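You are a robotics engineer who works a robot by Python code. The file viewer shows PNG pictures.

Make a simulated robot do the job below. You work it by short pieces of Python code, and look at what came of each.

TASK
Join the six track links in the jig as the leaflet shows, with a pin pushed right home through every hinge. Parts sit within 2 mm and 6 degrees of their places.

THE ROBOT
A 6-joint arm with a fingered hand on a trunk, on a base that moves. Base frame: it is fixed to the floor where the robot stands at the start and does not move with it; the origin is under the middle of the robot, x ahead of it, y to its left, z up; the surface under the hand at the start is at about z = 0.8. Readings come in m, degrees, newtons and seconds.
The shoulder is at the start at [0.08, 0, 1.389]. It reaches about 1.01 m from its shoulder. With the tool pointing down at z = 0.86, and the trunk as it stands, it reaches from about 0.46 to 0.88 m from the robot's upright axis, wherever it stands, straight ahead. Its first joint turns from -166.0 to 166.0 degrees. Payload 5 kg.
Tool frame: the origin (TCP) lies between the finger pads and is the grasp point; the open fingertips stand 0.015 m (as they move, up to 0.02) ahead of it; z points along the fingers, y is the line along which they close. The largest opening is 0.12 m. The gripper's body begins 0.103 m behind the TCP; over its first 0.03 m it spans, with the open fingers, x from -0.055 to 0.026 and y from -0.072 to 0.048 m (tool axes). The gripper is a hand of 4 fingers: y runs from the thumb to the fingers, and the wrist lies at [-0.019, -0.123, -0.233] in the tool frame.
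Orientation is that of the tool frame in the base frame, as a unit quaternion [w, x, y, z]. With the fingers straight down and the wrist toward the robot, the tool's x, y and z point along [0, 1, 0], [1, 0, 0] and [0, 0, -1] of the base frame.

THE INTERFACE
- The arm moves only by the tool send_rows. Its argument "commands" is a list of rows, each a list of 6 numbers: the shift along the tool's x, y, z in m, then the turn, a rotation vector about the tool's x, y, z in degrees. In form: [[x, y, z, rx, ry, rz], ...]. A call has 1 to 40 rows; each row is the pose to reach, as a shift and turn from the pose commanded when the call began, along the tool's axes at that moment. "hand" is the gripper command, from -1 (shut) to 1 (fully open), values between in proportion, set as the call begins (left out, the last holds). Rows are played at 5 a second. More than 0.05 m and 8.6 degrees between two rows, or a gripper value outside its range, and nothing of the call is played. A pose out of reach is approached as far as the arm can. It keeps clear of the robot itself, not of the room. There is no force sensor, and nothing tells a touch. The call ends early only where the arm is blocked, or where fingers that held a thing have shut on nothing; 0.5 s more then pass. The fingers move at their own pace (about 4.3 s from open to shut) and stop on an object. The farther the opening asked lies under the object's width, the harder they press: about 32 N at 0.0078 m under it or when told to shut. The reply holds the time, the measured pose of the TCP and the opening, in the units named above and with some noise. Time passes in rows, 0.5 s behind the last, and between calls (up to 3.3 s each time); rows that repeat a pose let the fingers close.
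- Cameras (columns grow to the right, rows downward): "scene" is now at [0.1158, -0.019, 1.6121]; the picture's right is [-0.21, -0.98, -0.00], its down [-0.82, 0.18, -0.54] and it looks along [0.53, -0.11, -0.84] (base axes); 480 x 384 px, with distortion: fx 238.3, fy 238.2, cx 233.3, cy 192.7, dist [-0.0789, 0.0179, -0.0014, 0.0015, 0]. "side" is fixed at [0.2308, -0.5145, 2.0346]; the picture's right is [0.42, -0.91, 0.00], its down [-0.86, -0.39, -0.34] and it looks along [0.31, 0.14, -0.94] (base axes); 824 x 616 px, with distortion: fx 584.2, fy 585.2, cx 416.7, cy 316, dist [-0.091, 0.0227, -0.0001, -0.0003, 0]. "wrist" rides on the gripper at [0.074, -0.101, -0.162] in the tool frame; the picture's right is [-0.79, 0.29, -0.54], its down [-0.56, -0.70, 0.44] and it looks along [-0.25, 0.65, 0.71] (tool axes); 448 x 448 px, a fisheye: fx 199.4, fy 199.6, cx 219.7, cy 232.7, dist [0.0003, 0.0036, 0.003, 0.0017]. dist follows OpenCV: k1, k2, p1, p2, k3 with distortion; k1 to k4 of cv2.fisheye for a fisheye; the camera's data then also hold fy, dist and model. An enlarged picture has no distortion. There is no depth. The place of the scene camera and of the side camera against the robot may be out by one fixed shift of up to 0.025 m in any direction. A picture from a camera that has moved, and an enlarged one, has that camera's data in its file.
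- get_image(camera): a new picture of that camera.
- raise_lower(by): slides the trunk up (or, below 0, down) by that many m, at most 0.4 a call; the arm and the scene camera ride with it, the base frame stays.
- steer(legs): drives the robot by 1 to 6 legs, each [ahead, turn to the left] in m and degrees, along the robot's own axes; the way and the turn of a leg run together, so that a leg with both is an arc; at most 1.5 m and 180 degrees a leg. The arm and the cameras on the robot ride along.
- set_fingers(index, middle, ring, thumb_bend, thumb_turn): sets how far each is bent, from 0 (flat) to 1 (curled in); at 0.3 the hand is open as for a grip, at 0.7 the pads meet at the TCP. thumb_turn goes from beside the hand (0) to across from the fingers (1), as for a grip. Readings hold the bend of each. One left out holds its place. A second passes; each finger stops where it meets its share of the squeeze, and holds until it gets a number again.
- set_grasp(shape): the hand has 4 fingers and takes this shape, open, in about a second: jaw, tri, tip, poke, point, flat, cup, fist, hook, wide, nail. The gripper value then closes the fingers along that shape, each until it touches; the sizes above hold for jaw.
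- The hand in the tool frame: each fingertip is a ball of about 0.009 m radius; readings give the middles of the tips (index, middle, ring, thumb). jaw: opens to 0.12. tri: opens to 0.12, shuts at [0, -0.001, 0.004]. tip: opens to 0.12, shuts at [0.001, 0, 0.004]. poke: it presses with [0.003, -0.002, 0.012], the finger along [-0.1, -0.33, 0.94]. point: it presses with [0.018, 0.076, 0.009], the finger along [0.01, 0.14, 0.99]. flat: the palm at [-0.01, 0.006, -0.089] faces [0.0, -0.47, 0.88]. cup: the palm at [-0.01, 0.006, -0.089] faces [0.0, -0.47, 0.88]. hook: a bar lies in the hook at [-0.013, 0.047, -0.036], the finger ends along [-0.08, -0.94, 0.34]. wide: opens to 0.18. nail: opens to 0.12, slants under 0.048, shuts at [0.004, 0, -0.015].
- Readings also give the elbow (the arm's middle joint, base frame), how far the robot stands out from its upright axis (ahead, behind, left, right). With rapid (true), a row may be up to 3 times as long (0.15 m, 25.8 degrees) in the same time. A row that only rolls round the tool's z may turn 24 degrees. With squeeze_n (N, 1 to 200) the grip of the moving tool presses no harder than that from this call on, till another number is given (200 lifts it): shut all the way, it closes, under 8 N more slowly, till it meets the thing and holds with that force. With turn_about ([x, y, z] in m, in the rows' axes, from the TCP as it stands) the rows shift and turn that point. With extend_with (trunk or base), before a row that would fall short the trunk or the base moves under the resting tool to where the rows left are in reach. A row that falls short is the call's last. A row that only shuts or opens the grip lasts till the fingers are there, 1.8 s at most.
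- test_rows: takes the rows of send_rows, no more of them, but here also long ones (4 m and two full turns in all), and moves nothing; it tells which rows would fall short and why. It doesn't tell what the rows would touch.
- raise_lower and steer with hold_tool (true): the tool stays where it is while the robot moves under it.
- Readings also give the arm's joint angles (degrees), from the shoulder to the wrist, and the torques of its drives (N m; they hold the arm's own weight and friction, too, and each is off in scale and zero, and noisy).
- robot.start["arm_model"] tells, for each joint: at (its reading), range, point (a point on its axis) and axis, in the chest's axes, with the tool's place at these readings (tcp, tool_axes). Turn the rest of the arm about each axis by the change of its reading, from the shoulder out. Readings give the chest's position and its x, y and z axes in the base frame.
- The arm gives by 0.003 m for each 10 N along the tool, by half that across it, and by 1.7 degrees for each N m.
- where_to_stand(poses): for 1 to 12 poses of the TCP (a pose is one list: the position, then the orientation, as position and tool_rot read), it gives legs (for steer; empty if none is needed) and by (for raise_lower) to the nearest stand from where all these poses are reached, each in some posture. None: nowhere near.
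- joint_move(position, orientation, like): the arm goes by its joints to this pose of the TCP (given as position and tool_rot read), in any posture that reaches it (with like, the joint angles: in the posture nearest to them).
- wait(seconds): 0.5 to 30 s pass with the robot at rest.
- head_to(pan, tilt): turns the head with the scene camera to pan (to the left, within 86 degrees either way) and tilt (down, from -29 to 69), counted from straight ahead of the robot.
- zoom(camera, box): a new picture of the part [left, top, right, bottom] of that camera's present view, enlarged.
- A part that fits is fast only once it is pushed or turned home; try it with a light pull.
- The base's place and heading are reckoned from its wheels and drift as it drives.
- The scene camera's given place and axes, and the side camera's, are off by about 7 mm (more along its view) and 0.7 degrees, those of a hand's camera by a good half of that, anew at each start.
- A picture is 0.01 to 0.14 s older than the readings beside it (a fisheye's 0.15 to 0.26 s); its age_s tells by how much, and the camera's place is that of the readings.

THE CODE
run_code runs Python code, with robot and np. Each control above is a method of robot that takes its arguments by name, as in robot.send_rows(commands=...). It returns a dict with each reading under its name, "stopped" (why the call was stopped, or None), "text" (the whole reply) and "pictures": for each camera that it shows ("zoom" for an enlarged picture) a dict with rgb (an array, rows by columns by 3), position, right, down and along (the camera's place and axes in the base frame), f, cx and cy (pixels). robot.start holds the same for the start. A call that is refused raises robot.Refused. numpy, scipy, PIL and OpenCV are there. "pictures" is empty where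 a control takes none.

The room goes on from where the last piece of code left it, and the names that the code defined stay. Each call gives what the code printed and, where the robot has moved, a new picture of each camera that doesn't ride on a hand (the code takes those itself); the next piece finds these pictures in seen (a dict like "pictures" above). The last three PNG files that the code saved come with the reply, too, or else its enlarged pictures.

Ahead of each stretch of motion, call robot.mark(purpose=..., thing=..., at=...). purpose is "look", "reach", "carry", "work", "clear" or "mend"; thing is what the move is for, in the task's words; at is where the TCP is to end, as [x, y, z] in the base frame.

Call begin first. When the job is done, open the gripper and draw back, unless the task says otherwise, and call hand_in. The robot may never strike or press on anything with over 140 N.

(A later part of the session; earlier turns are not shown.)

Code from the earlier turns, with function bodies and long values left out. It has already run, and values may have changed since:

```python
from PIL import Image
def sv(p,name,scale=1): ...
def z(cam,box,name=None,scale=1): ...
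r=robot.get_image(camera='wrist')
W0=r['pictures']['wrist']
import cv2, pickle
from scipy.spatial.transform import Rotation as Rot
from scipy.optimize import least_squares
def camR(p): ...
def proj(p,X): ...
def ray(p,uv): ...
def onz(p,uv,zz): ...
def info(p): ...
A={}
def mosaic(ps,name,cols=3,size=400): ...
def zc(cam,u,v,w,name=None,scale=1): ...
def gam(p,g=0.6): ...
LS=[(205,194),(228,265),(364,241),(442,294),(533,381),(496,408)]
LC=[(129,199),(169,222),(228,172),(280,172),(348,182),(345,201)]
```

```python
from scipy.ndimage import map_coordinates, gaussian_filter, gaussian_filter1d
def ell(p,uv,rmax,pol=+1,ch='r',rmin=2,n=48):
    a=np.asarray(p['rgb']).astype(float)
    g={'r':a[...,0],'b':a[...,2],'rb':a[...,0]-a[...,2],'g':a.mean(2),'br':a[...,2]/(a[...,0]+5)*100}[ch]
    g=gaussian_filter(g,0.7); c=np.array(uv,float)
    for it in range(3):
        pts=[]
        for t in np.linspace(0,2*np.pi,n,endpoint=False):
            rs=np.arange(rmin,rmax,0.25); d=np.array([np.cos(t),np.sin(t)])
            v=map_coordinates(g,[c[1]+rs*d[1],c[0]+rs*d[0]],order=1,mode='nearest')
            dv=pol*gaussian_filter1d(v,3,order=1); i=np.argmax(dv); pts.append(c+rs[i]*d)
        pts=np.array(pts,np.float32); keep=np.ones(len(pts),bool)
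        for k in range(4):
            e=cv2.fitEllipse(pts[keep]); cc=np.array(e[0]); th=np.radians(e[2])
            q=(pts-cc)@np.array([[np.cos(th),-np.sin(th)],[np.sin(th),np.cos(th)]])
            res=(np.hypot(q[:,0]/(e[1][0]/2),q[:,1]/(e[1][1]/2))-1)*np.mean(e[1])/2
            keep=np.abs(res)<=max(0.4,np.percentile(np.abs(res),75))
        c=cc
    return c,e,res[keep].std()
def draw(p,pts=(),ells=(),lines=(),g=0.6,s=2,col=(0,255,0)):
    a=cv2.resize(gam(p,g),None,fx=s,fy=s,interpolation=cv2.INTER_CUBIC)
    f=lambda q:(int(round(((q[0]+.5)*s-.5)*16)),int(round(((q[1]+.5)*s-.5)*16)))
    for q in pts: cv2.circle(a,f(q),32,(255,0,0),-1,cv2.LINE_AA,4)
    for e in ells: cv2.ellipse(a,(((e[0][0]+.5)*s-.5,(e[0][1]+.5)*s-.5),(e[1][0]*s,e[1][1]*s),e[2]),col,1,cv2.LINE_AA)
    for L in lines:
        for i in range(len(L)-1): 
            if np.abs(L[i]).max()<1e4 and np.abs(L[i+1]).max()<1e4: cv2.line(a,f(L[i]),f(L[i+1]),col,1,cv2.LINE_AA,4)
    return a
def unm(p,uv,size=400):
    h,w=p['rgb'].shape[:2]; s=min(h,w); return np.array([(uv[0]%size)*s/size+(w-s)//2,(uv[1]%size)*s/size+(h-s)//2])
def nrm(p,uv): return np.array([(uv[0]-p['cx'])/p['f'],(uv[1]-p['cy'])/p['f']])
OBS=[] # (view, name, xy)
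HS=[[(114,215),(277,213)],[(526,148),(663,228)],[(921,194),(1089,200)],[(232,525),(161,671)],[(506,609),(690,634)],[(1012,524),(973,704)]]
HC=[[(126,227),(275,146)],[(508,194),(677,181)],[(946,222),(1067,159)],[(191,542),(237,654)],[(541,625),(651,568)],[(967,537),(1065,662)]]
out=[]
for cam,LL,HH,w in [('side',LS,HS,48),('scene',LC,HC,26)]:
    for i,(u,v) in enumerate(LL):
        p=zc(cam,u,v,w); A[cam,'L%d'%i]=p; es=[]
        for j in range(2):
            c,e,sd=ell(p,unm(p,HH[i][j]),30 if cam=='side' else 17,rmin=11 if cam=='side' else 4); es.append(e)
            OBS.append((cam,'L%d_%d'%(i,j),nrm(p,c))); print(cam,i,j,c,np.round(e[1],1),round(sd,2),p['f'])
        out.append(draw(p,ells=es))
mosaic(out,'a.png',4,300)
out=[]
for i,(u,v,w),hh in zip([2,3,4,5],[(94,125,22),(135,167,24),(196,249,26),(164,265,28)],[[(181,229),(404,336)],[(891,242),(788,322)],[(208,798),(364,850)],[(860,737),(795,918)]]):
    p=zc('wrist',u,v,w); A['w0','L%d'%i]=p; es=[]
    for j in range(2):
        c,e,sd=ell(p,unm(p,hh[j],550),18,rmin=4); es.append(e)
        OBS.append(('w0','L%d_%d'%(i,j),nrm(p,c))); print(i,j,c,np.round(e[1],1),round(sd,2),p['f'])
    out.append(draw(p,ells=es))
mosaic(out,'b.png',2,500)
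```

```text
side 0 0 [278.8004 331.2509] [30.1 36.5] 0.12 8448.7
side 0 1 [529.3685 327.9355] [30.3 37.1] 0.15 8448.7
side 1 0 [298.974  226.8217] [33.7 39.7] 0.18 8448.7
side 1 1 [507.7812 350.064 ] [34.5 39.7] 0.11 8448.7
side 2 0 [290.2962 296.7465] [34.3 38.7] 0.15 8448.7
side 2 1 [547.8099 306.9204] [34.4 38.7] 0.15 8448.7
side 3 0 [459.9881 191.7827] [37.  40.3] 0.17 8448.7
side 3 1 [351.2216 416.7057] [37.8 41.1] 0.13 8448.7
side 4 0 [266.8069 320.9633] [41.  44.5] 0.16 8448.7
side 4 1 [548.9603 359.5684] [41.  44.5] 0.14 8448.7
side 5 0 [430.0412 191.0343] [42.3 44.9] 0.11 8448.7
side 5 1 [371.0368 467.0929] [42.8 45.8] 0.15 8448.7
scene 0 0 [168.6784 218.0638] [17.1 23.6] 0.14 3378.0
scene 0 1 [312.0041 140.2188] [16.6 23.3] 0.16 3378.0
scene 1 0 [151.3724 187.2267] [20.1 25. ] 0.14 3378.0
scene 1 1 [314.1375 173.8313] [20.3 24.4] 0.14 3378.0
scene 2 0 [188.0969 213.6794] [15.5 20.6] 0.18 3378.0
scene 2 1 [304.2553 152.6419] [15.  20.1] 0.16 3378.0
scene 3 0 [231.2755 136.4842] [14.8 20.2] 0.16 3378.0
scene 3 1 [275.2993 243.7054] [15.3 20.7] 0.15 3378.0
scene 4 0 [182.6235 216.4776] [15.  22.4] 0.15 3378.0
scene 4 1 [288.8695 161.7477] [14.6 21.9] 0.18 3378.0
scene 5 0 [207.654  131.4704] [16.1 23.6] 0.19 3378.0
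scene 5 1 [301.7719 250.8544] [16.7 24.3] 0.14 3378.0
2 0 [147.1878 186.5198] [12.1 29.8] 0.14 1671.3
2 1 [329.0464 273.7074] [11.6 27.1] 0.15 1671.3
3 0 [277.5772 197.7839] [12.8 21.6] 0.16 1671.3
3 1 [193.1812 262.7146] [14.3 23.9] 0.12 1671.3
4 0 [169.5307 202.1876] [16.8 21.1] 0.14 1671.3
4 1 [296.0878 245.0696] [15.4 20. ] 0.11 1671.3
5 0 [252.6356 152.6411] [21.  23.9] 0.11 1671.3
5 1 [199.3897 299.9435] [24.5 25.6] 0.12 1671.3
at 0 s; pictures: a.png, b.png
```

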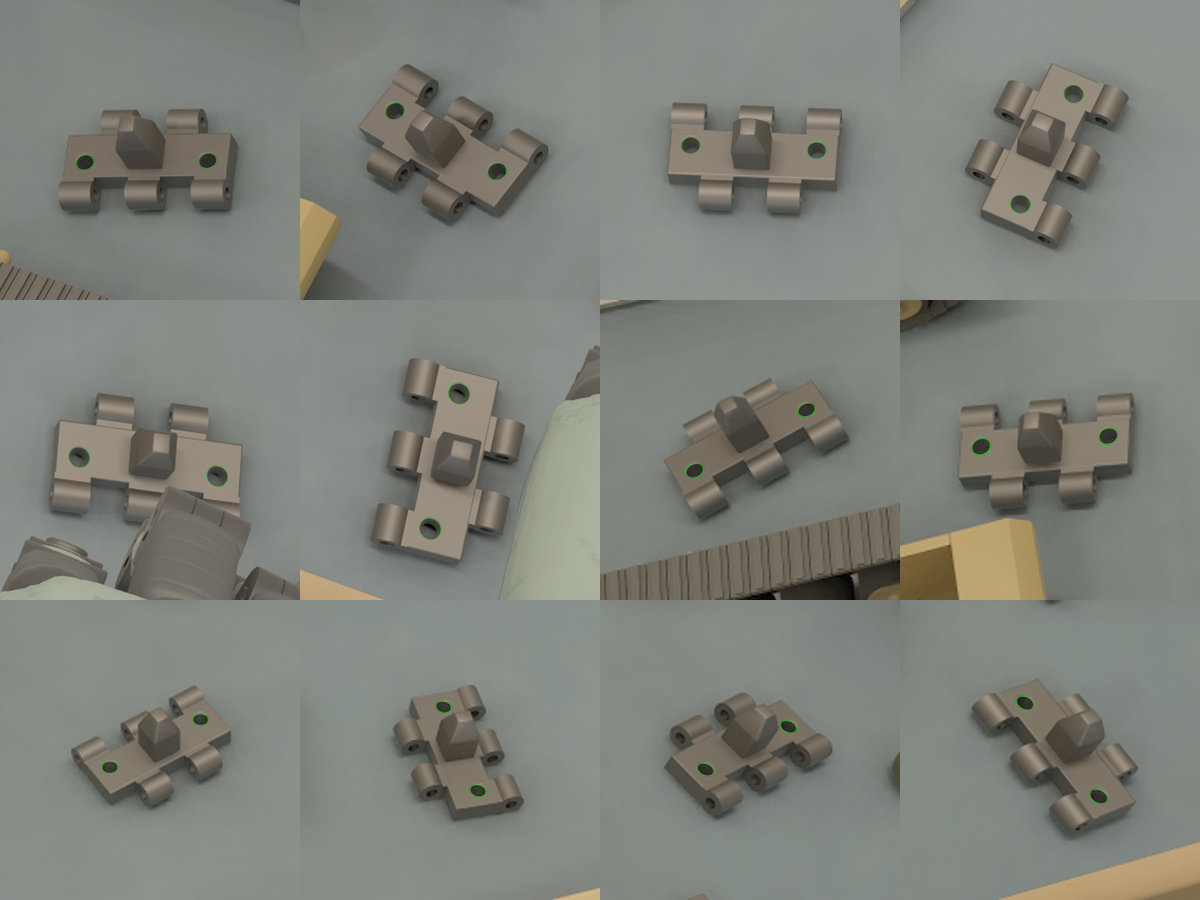

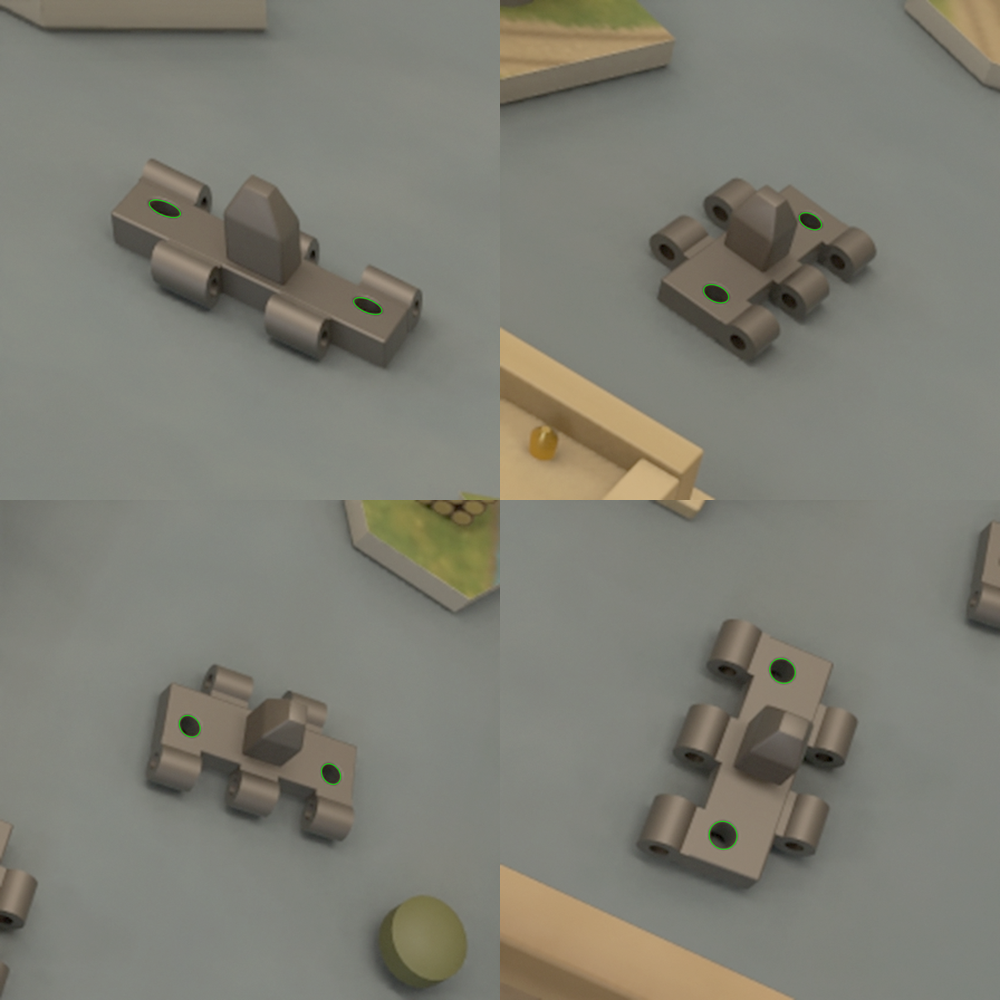

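```python
def q2R(q): return Rot.from_quat([q[1],q[2],q[3],q[0]]).as_matrix()
def R2q(R):
    q=Rot.from_matrix(R).as_quat(); return [float(q[3]),float(q[0]),float(q[1]),float(q[2])]
def rv(v): return Rot.from_rotvec(v).as_matrix()
S=robot.start
CAM={'side':(np.array(S['pictures']['side']['position']),camR(S['pictures']['side'])),
     'scene':(np.array(S['pictures']['scene']['position']),camR(S['pictures']['scene'])),
     'w0':(np.array(W0['position']),camR(W0))}
R0=q2R(S['tool_rot']); P0=np.array(S['position'])
print('hand-eye', R0.T@(CAM['w0'][0]-P0)); print(R0.T@CAM['w0'][1])
def unpack(x):
    cams={}
    for i,k in enumerate(['side','scene','w0']):
        cams[k]=(CAM[k][0]+x[6*i:6*i+3], rv(x[6*i+3:6*i+6])@CAM[k][1])
    zl,sp=x[18],x[19]; pts={}
    for i in range(6):
        cx,cy,a=x[20+3*i:23+3*i]
        for j in range(2): pts['L%d_%d'%(i,j)]=np.array([cx+(j-.5)*sp*np.cos(a),cy+(j-.5)*sp*np.sin(a),zl])
    return cams,pts
def res(x):
    cams,pts=unpack(x); r=[]
    for v,n,xy in OBS:
        c=(pts[n]-cams[v][0])@cams[v][1]; r+=list((c[:2]/c[2]-xy)*c[2]/0.0001)
    r+=list(x[0:3]/0.015)+list(x[3:6]/0.012)+list(x[6:9]/0.015)+list(x[9:12]/0.012)+list(x[12:15]/0.003)+list(x[15:18]/0.006)
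    return np.array(r)
x0=np.zeros(38); x0[18]=0.808; x0[19]=0.042
for i in range(6):
    P=[]
    for j in range(2):
        xy=[o[2] for o in OBS if o[0]=='side' and o[1]=='L%d_%d'%(i,j)][0]; d=CAM['side'][1]@np.r_[xy,1]; P.append(CAM['side'][0]+d*(0.808-CAM['side'][0][2])/d[2])
    x0[20+3*i:23+3*i]=[*( (P[0]+P[1])/2)[:2],np.arctan2(*(P[1]-P[0])[1::-1])]
s=least_squares(res,x0,x_scale='jac'); x=s.x
print(x[:18].reshape(3,6)*[1000,1000,1000,57.3,57.3,57.3]); print(x[18:20]); print(x[20:].reshape(6,3)*[1,1,57.2958]); print(s.fun[:-18].reshape(-1,2).T)
cov=np.linalg.inv(s.jac.T@s.jac); print(np.sqrt(np.diag(cov))[18:23])
CC,PT=unpack(x); XB=x.copy()
```

```text
hand-eye [ 0.0751 -0.1033 -0.1608]
[[-0.7894 -0.5595 -0.2526]
 [ 0.2882 -0.7011  0.6523]
 [-0.542   0.4421  0.7147]]
[[ -0.6772  18.2226  -3.2601   0.0832  -0.0053  -0.0156]
 [ 15.0823  20.2257 -12.7358  -0.7452  -0.5379   0.0157]
 [ -0.5762  -1.5379   0.6398   0.3039   0.1721   0.1203]]
[0.8065 0.0418]
[[   0.7013    0.2934  -64.5818]
 [   0.5668    0.1446  -96.6178]
 [   0.7522   -0.121   -67.9467]
 [   0.7044   -0.3395  179.757 ]
 [   0.5964   -0.6015  -73.4936]
 [   0.5106   -0.5492 -169.904 ]]
[[ 0.0022 -0.0727  0.0116 -0.0408  0.1549  0.1679 -0.1605  0.0034 -0.1001 -0.0174 -0.0017  0.0456  0.2194 -0.2605  0.0813  0.0004 -0.1756  0.0263  0.1048
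   0.0503  0.0902  0.0564 -0.1615 -0.0419 -0.2391  0.1897 -0.0542  0.1046 -0.0797 -0.0354  0.0386  0.091 ]
 [ 0.0997  0.0801 -0.0898 -0.0221  0.005  -0.1519  0.0208 -0.0241 -0.2477  0.0206  0.1071  0.2    -0.2596  0.0511  0.0916 -0.0084  0.0185  0.2815 -0.0927
   0.0496  0.0052 -0.1818 -0.1782  0.2225 -0.0193  0.0397  0.1114 -0.1996  0.1764  0.0717  0.0421 -0.2116]]
[0.0072 0.0006 0.0074 0.0119 0.0057]
at 0 s; pictures: none, as the robot has not moved
```

```python
def res2(x): return np.r_[res(x),(x[19]-0.042)/1e-6]
s=least_squares(res2,XB,x_scale='jac'); XB=s.x; CC,PT=unpack(XB); print(XB[18:20]); LK=XB[20:].reshape(6,3).copy(); print(LK*[1,1,57.2958])
FULL={'side':S['pictures']['side'],'scene':S['pictures']['scene'],'wrist':W0}
def withpose(p,pose):
    q=dict(p); q['position']=pose[0]; q['right'],q['down'],q['along']=pose[1].T; return q
def look(cam,pose,X,w):
    uv=proj(withpose(FULL[cam],pose),X)[0]
    return withpose(zc(cam,uv[0],uv[1],w),pose)
def tri(obs):
    Am=np.zeros((3,3)); b=np.zeros(3)
    for p,uv in obs:
        d=ray(p,uv); M=np.eye(3)-np.outer(d,d); Am+=M; b+=M@p['position']
    X=np.linalg.solve(Am,b); return X,[round(float(np.linalg.norm(proj(p,X)[0]-uv)),1) for p,uv in obs]
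pj=withpose(z('side',[330,280,465,380]),CC['side'])
for uv in [(227,213),(183,317),(593,340),(552,446)]: print(onz(pj,uv,0.83))
XL=onz(pj,(190,250),0.83); XR=onz(pj,(600,400),0.83)
JL=[look('side',CC['side'],XL,62),look('scene',CC['scene'],XL,34),look('wrist',CC['w0'],XL,34)]
for i,n in enumerate('abc'): Image.fromarray(draw(JL[i],g=0.9,s=1 if i==0 else 2)).save(n+'.png')
```

```text
[0.8039 0.042 ]
[[   0.7035    0.2979  -64.5813]
 [   0.5683    0.1483  -96.6173]
 [   0.7548   -0.1189  -67.9465]
 [   0.7067   -0.3387  179.7575]
 [   0.598    -0.6022  -73.4929]
 [   0.5117   -0.5496 -169.9035]]
[ 0.5833 -0.2129  0.83  ]
[ 0.5413 -0.2161  0.83  ]
[ 0.5943 -0.3528  0.83  ]
[ 0.5525 -0.3558  0.83  ]
at 0 s; pictures: a.png, b.png, c.png
```

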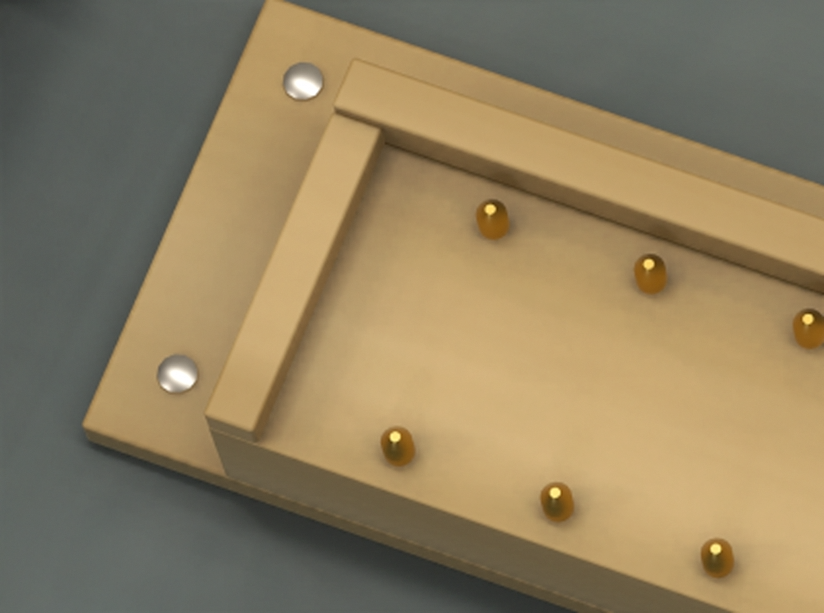

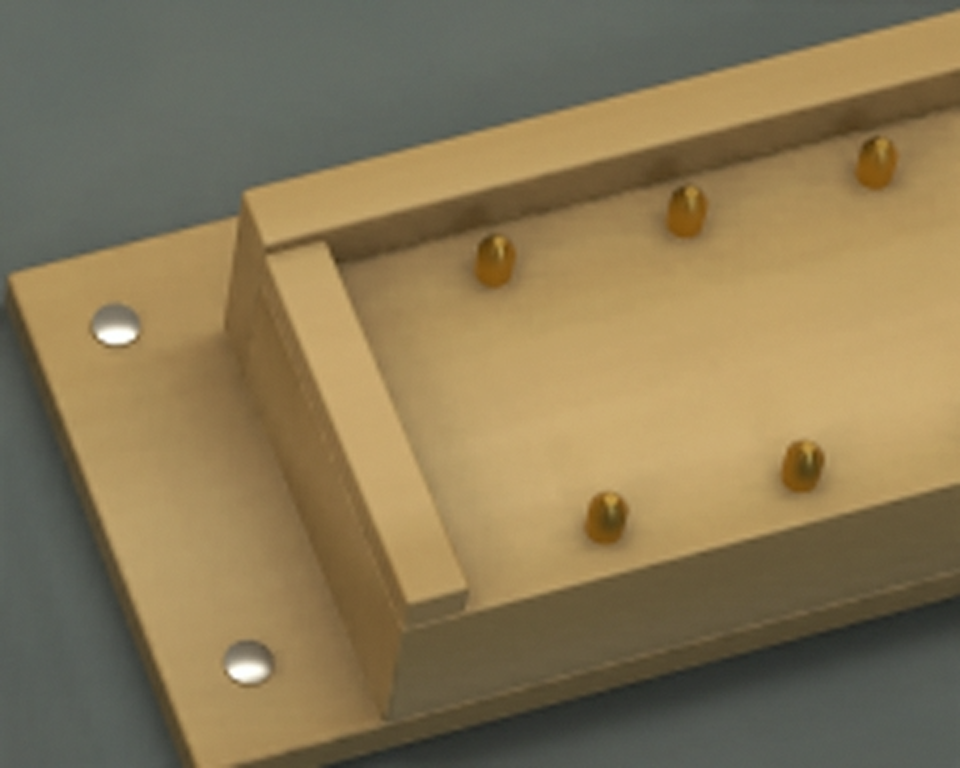

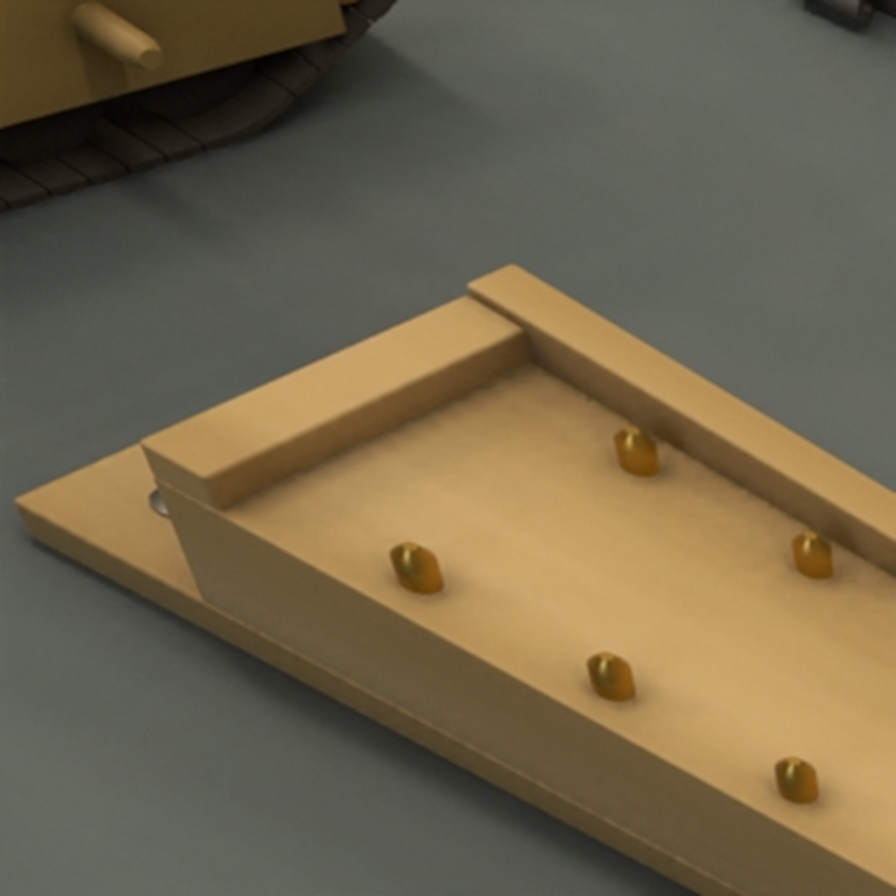

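```python
h=lambda u,v:((u+.5)/2-.5,(v+.5)/2-.5)
F={'backwall outer':[(353,59),h(245,192),h(513,264)],'backwall inner':[(334,107),h(265,247),h(468,286)],
'endwall front outer':[(205,414),h(408,605),h(141,441)],'endwall front inner':[(252,431),h(467,589),h(206,478)],
'floor corner':[(257,442),h(464,611),h(221,510)],'plate top':[(83,427),None,h(15,501)],'plate bot':[(88,440),None,h(29,537)],
'peg far':[(490,209.5),h(497,237),h(631,429)],'peg near':[(395.5,437),h(609,495),h(409,544)],'scr1':[(303,81),h(116,325),None],'scr2':[(177,374),h(249,663),None]}
for k,v in F.items(): print(k,*tri([(JL[i],np.array(v[i])) for i in range(3) if v[i] is not None]))
# peg tips in side
PEG0=np.array([[0.5413,-0.2161],[0.5833,-0.2129]]); dd=np.array([0.0111,-0.1398])/5
tips={}
for k in range(6):
    for j in range(2):
        X=np.r_[PEG0[j]+dd*k,0.83]; p=look('side',CC['side'],X,60); uv=proj(p,X)[0]
        a=p['rgb'][...,1].astype(float); u0,v0=int(uv[0]),int(uv[1]); sub=a[v0-25:v0+15,u0-20:u0+20]
        m=gaussian_filter(sub,2); iy,ix=np.unravel_index(m.argmax(),m.shape)
        c,e,sd=ell(p,(u0-20+ix,v0-25+iy),10,pol=-1,ch='g',rmin=1)
        tips[k,j]=(p,c); print(k,j,c,np.round(e[1],1),round(sd,2),onz(p,c,0.834))
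XP=np.array([0.60,-0.487,0.85])
PR=[look('side',CC['side'],XP,90),look('scene',CC['scene'],XP,34),look('wrist',CC['w0'],XP,44)]
for i,n in enumerate('abc'): Image.fromarray(draw(PR[i],g=0.9,s=1 if i==0 else 2)).save(n+'.png')
```

```text
backwall outer [ 0.5969 -0.1811  0.8389] [0.3, 0.3, 0.4]
backwall inner [ 0.5882 -0.1818  0.8383] [0.8, 0.6, 0.6]
endwall front outer [ 0.5319 -0.1862  0.8364] [0.7, 1.2, 0.9]
endwall front inner [ 0.5326 -0.1945  0.8361] [0.2, 0.8, 0.8]
floor corner [ 0.5328 -0.1947  0.83  ] [0.7, 1.0, 0.9]
plate top [ 0.5297 -0.1603  0.8036] [0.4, 0.3]
plate bot [ 0.5298 -0.1599  0.7958] [0.6, 0.4]
peg far [ 0.583  -0.213   0.8378] [1.6, 1.4, 0.5]
peg near [ 0.5412 -0.2164  0.8377] [1.6, 1.0, 0.4]
scr1 [ 0.6002 -0.1661  0.8044] [0.5, 0.3]
scr2 [ 0.5443 -0.1705  0.8042] [0.8, 0.5]
0 0 [408.5849 297.4069] [10.2 10.9] 0.12 [ 0.5419 -0.2157  0.834 ]
0 1 [410.4836 294.8297] [10.1 10.7] 0.14 [ 0.584  -0.2123  0.834 ]
1 0 [407.7277 292.9196] [10.4 10.9] 0.09 [ 0.5442 -0.2436  0.834 ]
1 1 [409.1626 296.589 ] [10.1 10.8] 0.12 [ 0.5862 -0.2404  0.834 ]
2 0 [410.5857 289.6875] [10.4 10.8] 0.11 [ 0.5464 -0.2717  0.834 ]
2 1 [409.1056 298.8974] [10.2 10.8] 0.11 [ 0.5885 -0.2684  0.834 ]
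3 0 [412.8537 293.5115] [10.4 10.9] 0.12 [ 0.5487 -0.2997  0.834 ]
3 1 [410.1027 287.0918] [10.1 10.7] 0.11 [ 0.5907 -0.2964  0.834 ]
4 0 [416.2482 297.6687] [10.5 10.8] 0.14 [ 0.5509 -0.3278  0.834 ]
4 1 [411.7172 290.0216] [10.4 10.9] 0.14 [ 0.593  -0.3244  0.834 ]
5 0 [419.9677 293.3214] [10.6 11.1] 0.14 [ 0.5533 -0.3557  0.834 ]
5 1 [414.2584 293.2925] [10.3 10.8] 0.13 [ 0.5952 -0.3524  0.834 ]
at 0 s; pictures: a.png, b.png, c.png
```

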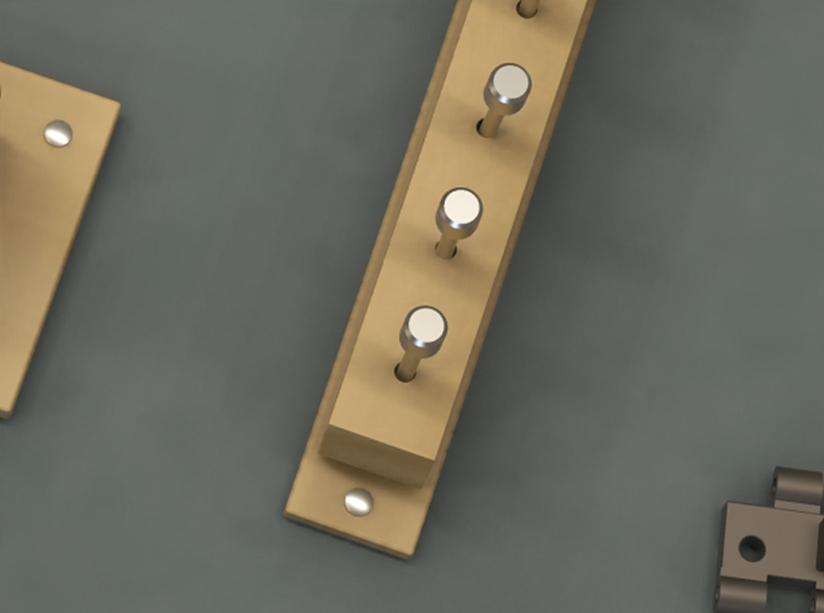

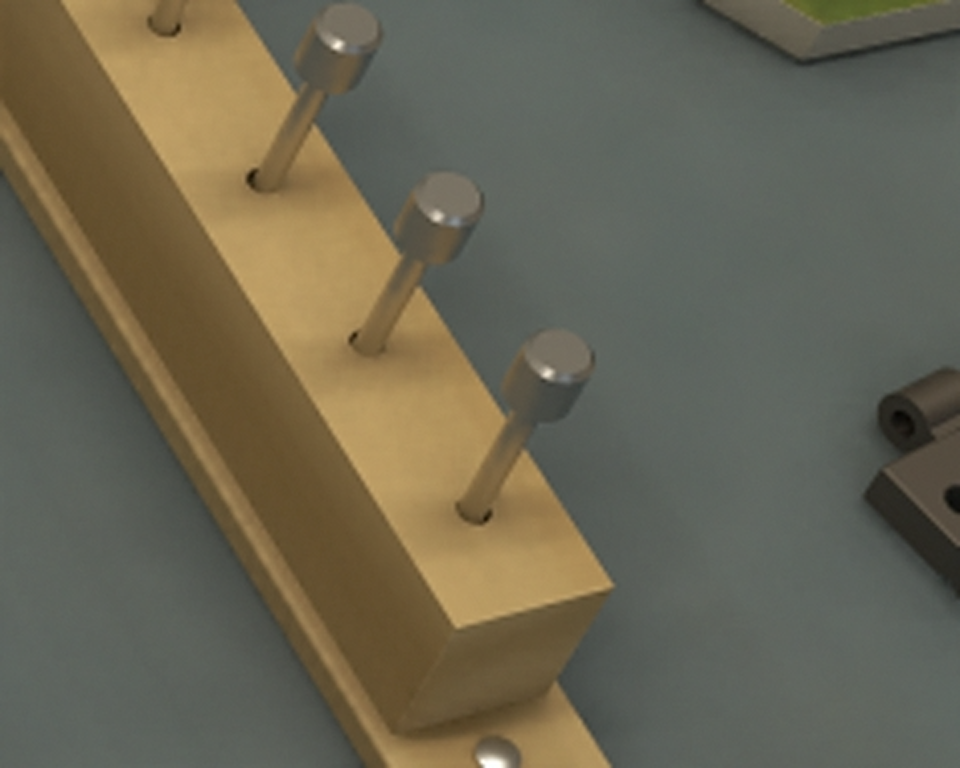

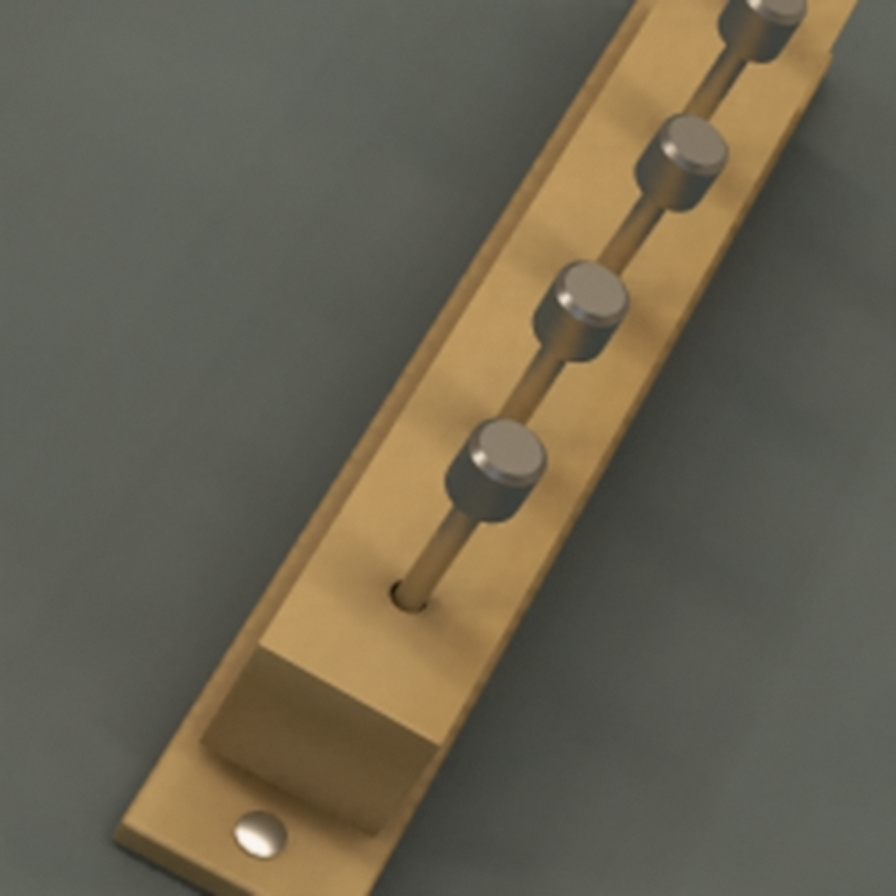

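```python
F={'top0':[(426,325),h(557,353),h(509,447)],'top1':[(461,207),h(448,196),h(593,289)],'top2':[(510,81),h(347,26),h(693,141)],'hole0':[(405,371),h(474,512),h(409,596)],'hole1':[(446,248),h(367,344),None],'rc':[(329,424),h(455,627),h(261,644)],'rc2':[(434,459),h(613,588),h(440,745)]}
for k,v in F.items(): print(k,*tri([(PR[i],np.array(v[i])) for i in range(3) if v[i] is not None]))
T=np.array([[onz(*tips[k,j],0.8377) for j in range(2)] for k in range(6)])
JC=T.mean((0,1)); e=(T[5]-T[0]+0.6*(T[4]-T[1])).mean(0); JYAW=np.arctan2(e[0],-e[1]); print(JC,np.degrees(JYAW),np.linalg.norm((T[5]-T[0]).mean(0))/5,np.linalg.norm((T[:,1]-T[:,0]).mean(0)))
def Rz(a): return rv([0,0,a])
def circ(c,ax,r,n=32):
    ax=np.array(ax,float); a=np.cross(ax,[0.3,0.5,0.8]); a/=np.linalg.norm(a); b=np.cross(ax,a); t=np.linspace(0,2*np.pi,n+1)
    return np.array(c)+r*(np.outer(np.cos(t),a)+np.outer(np.sin(t),b))
def rect(a,b,zz): return np.array([[-a,-b,zz],[a,-b,zz],[a,b,zz],[-a,b,zz],[-a,-b,zz]])
# link frame: x along the pin, +y = two-knuckle side, z=0 bottom
def linkwire(L=.028,w=.0088,t=.008,ha=.007,hb=.006,h1=.021,h2=.031,ta=.0025,tb=.003,kz=.0048,kr=.0048,br=.0024):
    Ls=[rect(L,w,t),rect(L,w,0),rect(ha,hb,t),rect(ha,hb,h1),rect(ta,tb,h2),circ([.021,0,t],[0,0,1],.0032),circ([-.021,0,t],[0,0,1],.0032)]
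    for i in range(5):
        y=-.014 if i%2==0 else .014; xc=(i-2)*.0113
        for sx in(-1,1): Ls+= [circ([xc+sx*.0054,y,kz],[1,0,0],kr),circ([xc+sx*.0054,y,kz],[1,0,0],br)]
    return Ls
def over(p,Ls,P,R,s=2,g=0.6): return draw(p,lines=[proj(p,P+L@R.T) for L in Ls],s=s,g=g)
ZT=0.7959
LYAW=LK[:,2].copy()
# hole 0->1 direction as +x ; two-knuckle side must be +y
flip=[0,1,1,1,0,0]
LYAW=(LYAW+np.pi*np.array(flip)+np.pi)%(2*np.pi)-np.pi; print(np.degrees(LYAW))
o=[]
for v,i in [('w0',2),('w0',3),('scene',4),('side',1)]:
    p=withpose(A[v,'L%d'%i],CC[v]); a=over(p,linkwire(),np.r_[LK[i,:2],ZT],Rz(LYAW[i]),s=3); H,Wd=a.shape[:2]; m=int(H*.36); o.append(a[H//2-m:H//2+m,Wd//2-m:Wd//2+m])
mosaic(o,'a.png',2,700)
o=[]
for i in range(6):
    p=withpose(A['side','L%d'%i],CC['side']); o.append(over(p,linkwire(),np.r_[LK[i,:2],ZT],Rz(LYAW[i]),s=1))
mosaic(o,'b.png',3,400)
```

```text
top0 [ 0.5917 -0.4913  0.8663] [0.6, 0.3, 0.5]
top1 [ 0.6211 -0.4879  0.8665] [0.8, 0.4, 0.3]
top2 [ 0.654  -0.4868  0.8662] [0.3, 0.2, 0.5]
hole0 [ 0.5903 -0.4911  0.8299] [0.9, 1.1, 0.5]
hole1 [ 0.6221 -0.4885  0.8299] [0.9, 0.7]
rc [ 0.5714 -0.4798  0.8297] [0.6, 0.3, 0.6]
rc2 [ 0.5735 -0.5053  0.8296] [1.0, 1.0, 0.2]
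[ 0.5675 -0.2847  0.8377] 4.593141383468654 0.028004062597920414 0.042020819867167804
[ -64.5813   83.3828  112.0536   -0.2426  -73.4929 -169.9035]
at 0 s; pictures: a.png, b.png
```

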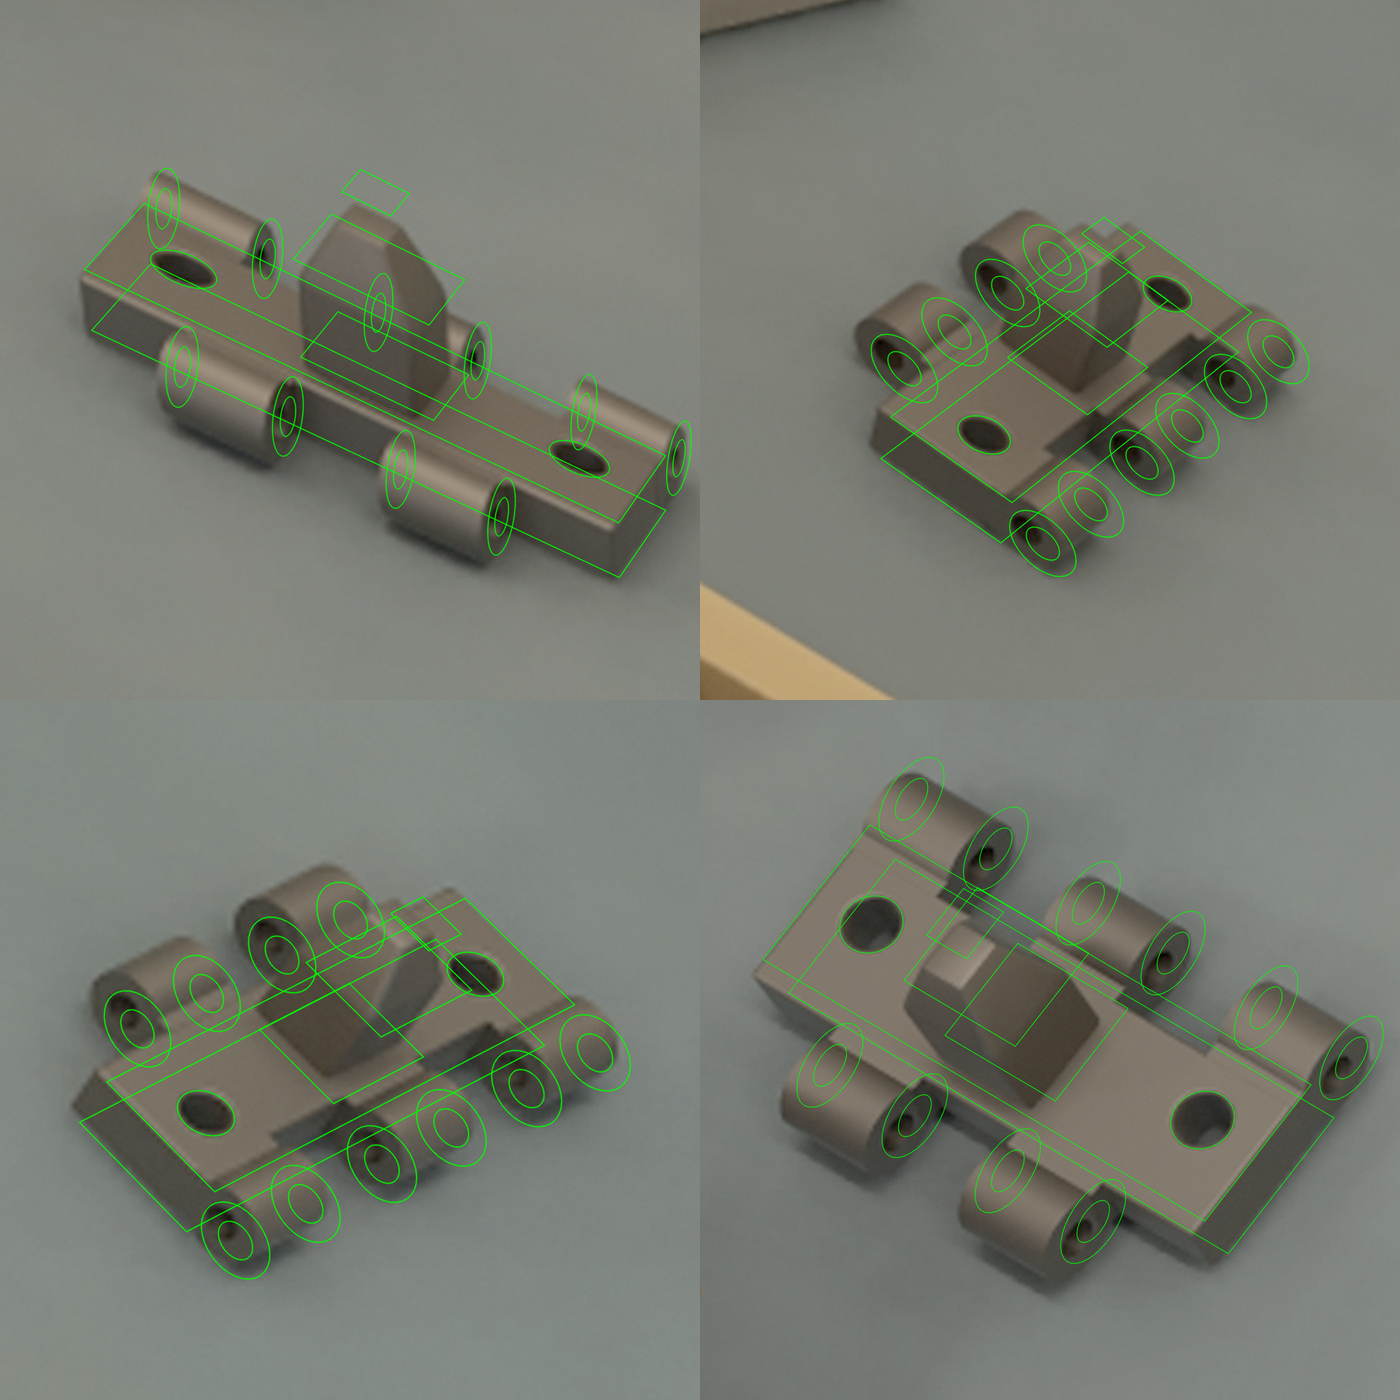

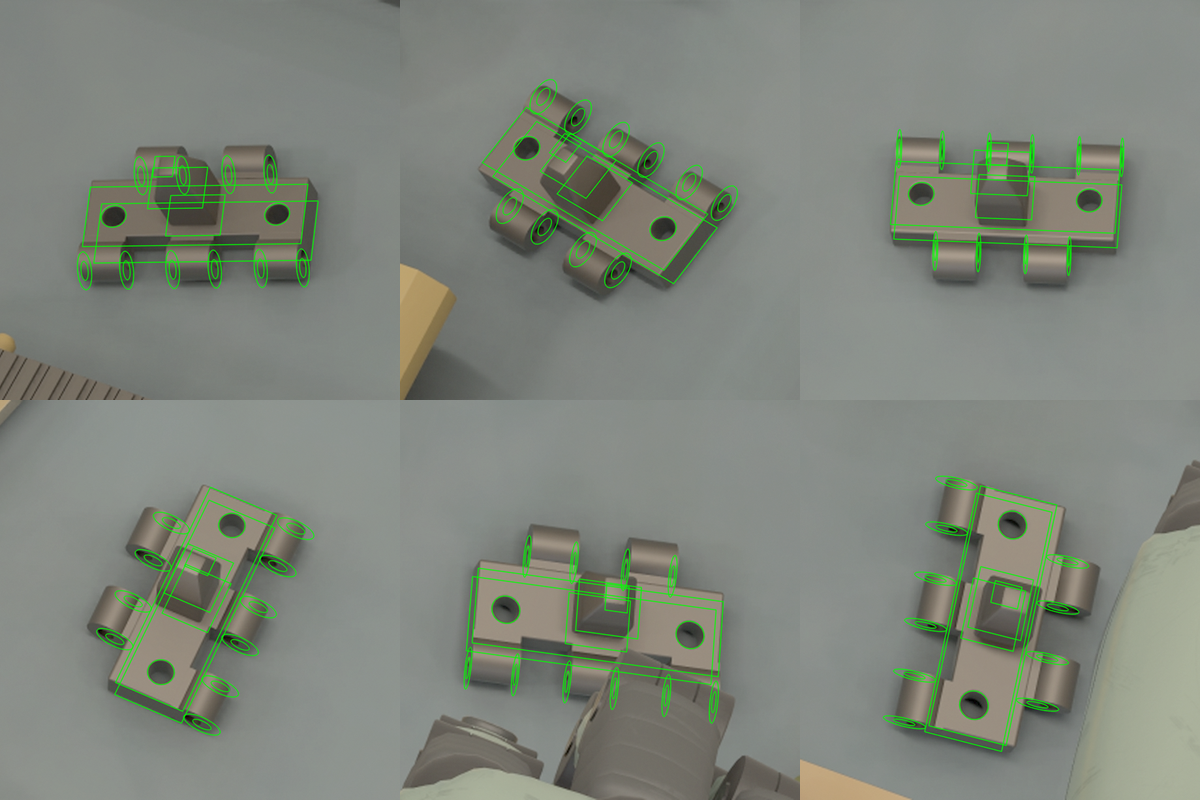

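```python
HY=-0.0015
def linkwire(L=.028,w=.0085,t=.008,ha=.0062,hb=.0055,h1=.019,h2=.028,ta=.0024,tb=.0027,kz=.0047,kr=.0047,br=.0024):
    Ls=[rect(L,w,t),rect(L,w,0),rect(ha,hb,t),rect(ha,hb,h1),rect(ta,tb,h2),circ([.021,HY,t],[0,0,1],.0032),circ([-.021,HY,t],[0,0,1],.0032)]
    for i in range(5):
        y=-.014 if i%2==0 else .014; xc=(i-2)*.0113
        for sx in(-1,1): Ls+= [circ([xc+sx*.0053,y,kz],[1,0,0],kr),circ([xc+sx*.0053,y,kz],[1,0,0],br)]
    return Ls
LP=np.array([np.r_[LK[i,:2],ZT]+Rz(LYAW[i])@[0,-HY,0] for i in range(6)]); print(LP)
def cc(a,f=.36):
    H,Wd=a.shape[:2]; m=int(H*f); return a[H//2-m:H//2+m,Wd//2-m:Wd//2+m]
o=[]
for v,i in [('w0',2),('w0',3),('w0',5),('side',5)]:
    p=withpose(A[v,'L%d'%i],CC[v]); o.append(cc(over(p,linkwire(),LP[i],Rz(LYAW[i]),s=3)))
mosaic(o,'a.png',2,700)
z('wrist',[170,190,290,360],'b.png',2)
z('scene',[375,130,480,215],'c.png',2)
```

```text
[[ 0.7049  0.2986  0.7959]
 [ 0.5668  0.1484  0.7959]
 [ 0.7534 -0.1195  0.7959]
 [ 0.7067 -0.3372  0.7959]
 [ 0.5994 -0.6017  0.7959]
 [ 0.512  -0.551   0.7959]]
at 0 s; pictures: a.png, b.png, c.png
```

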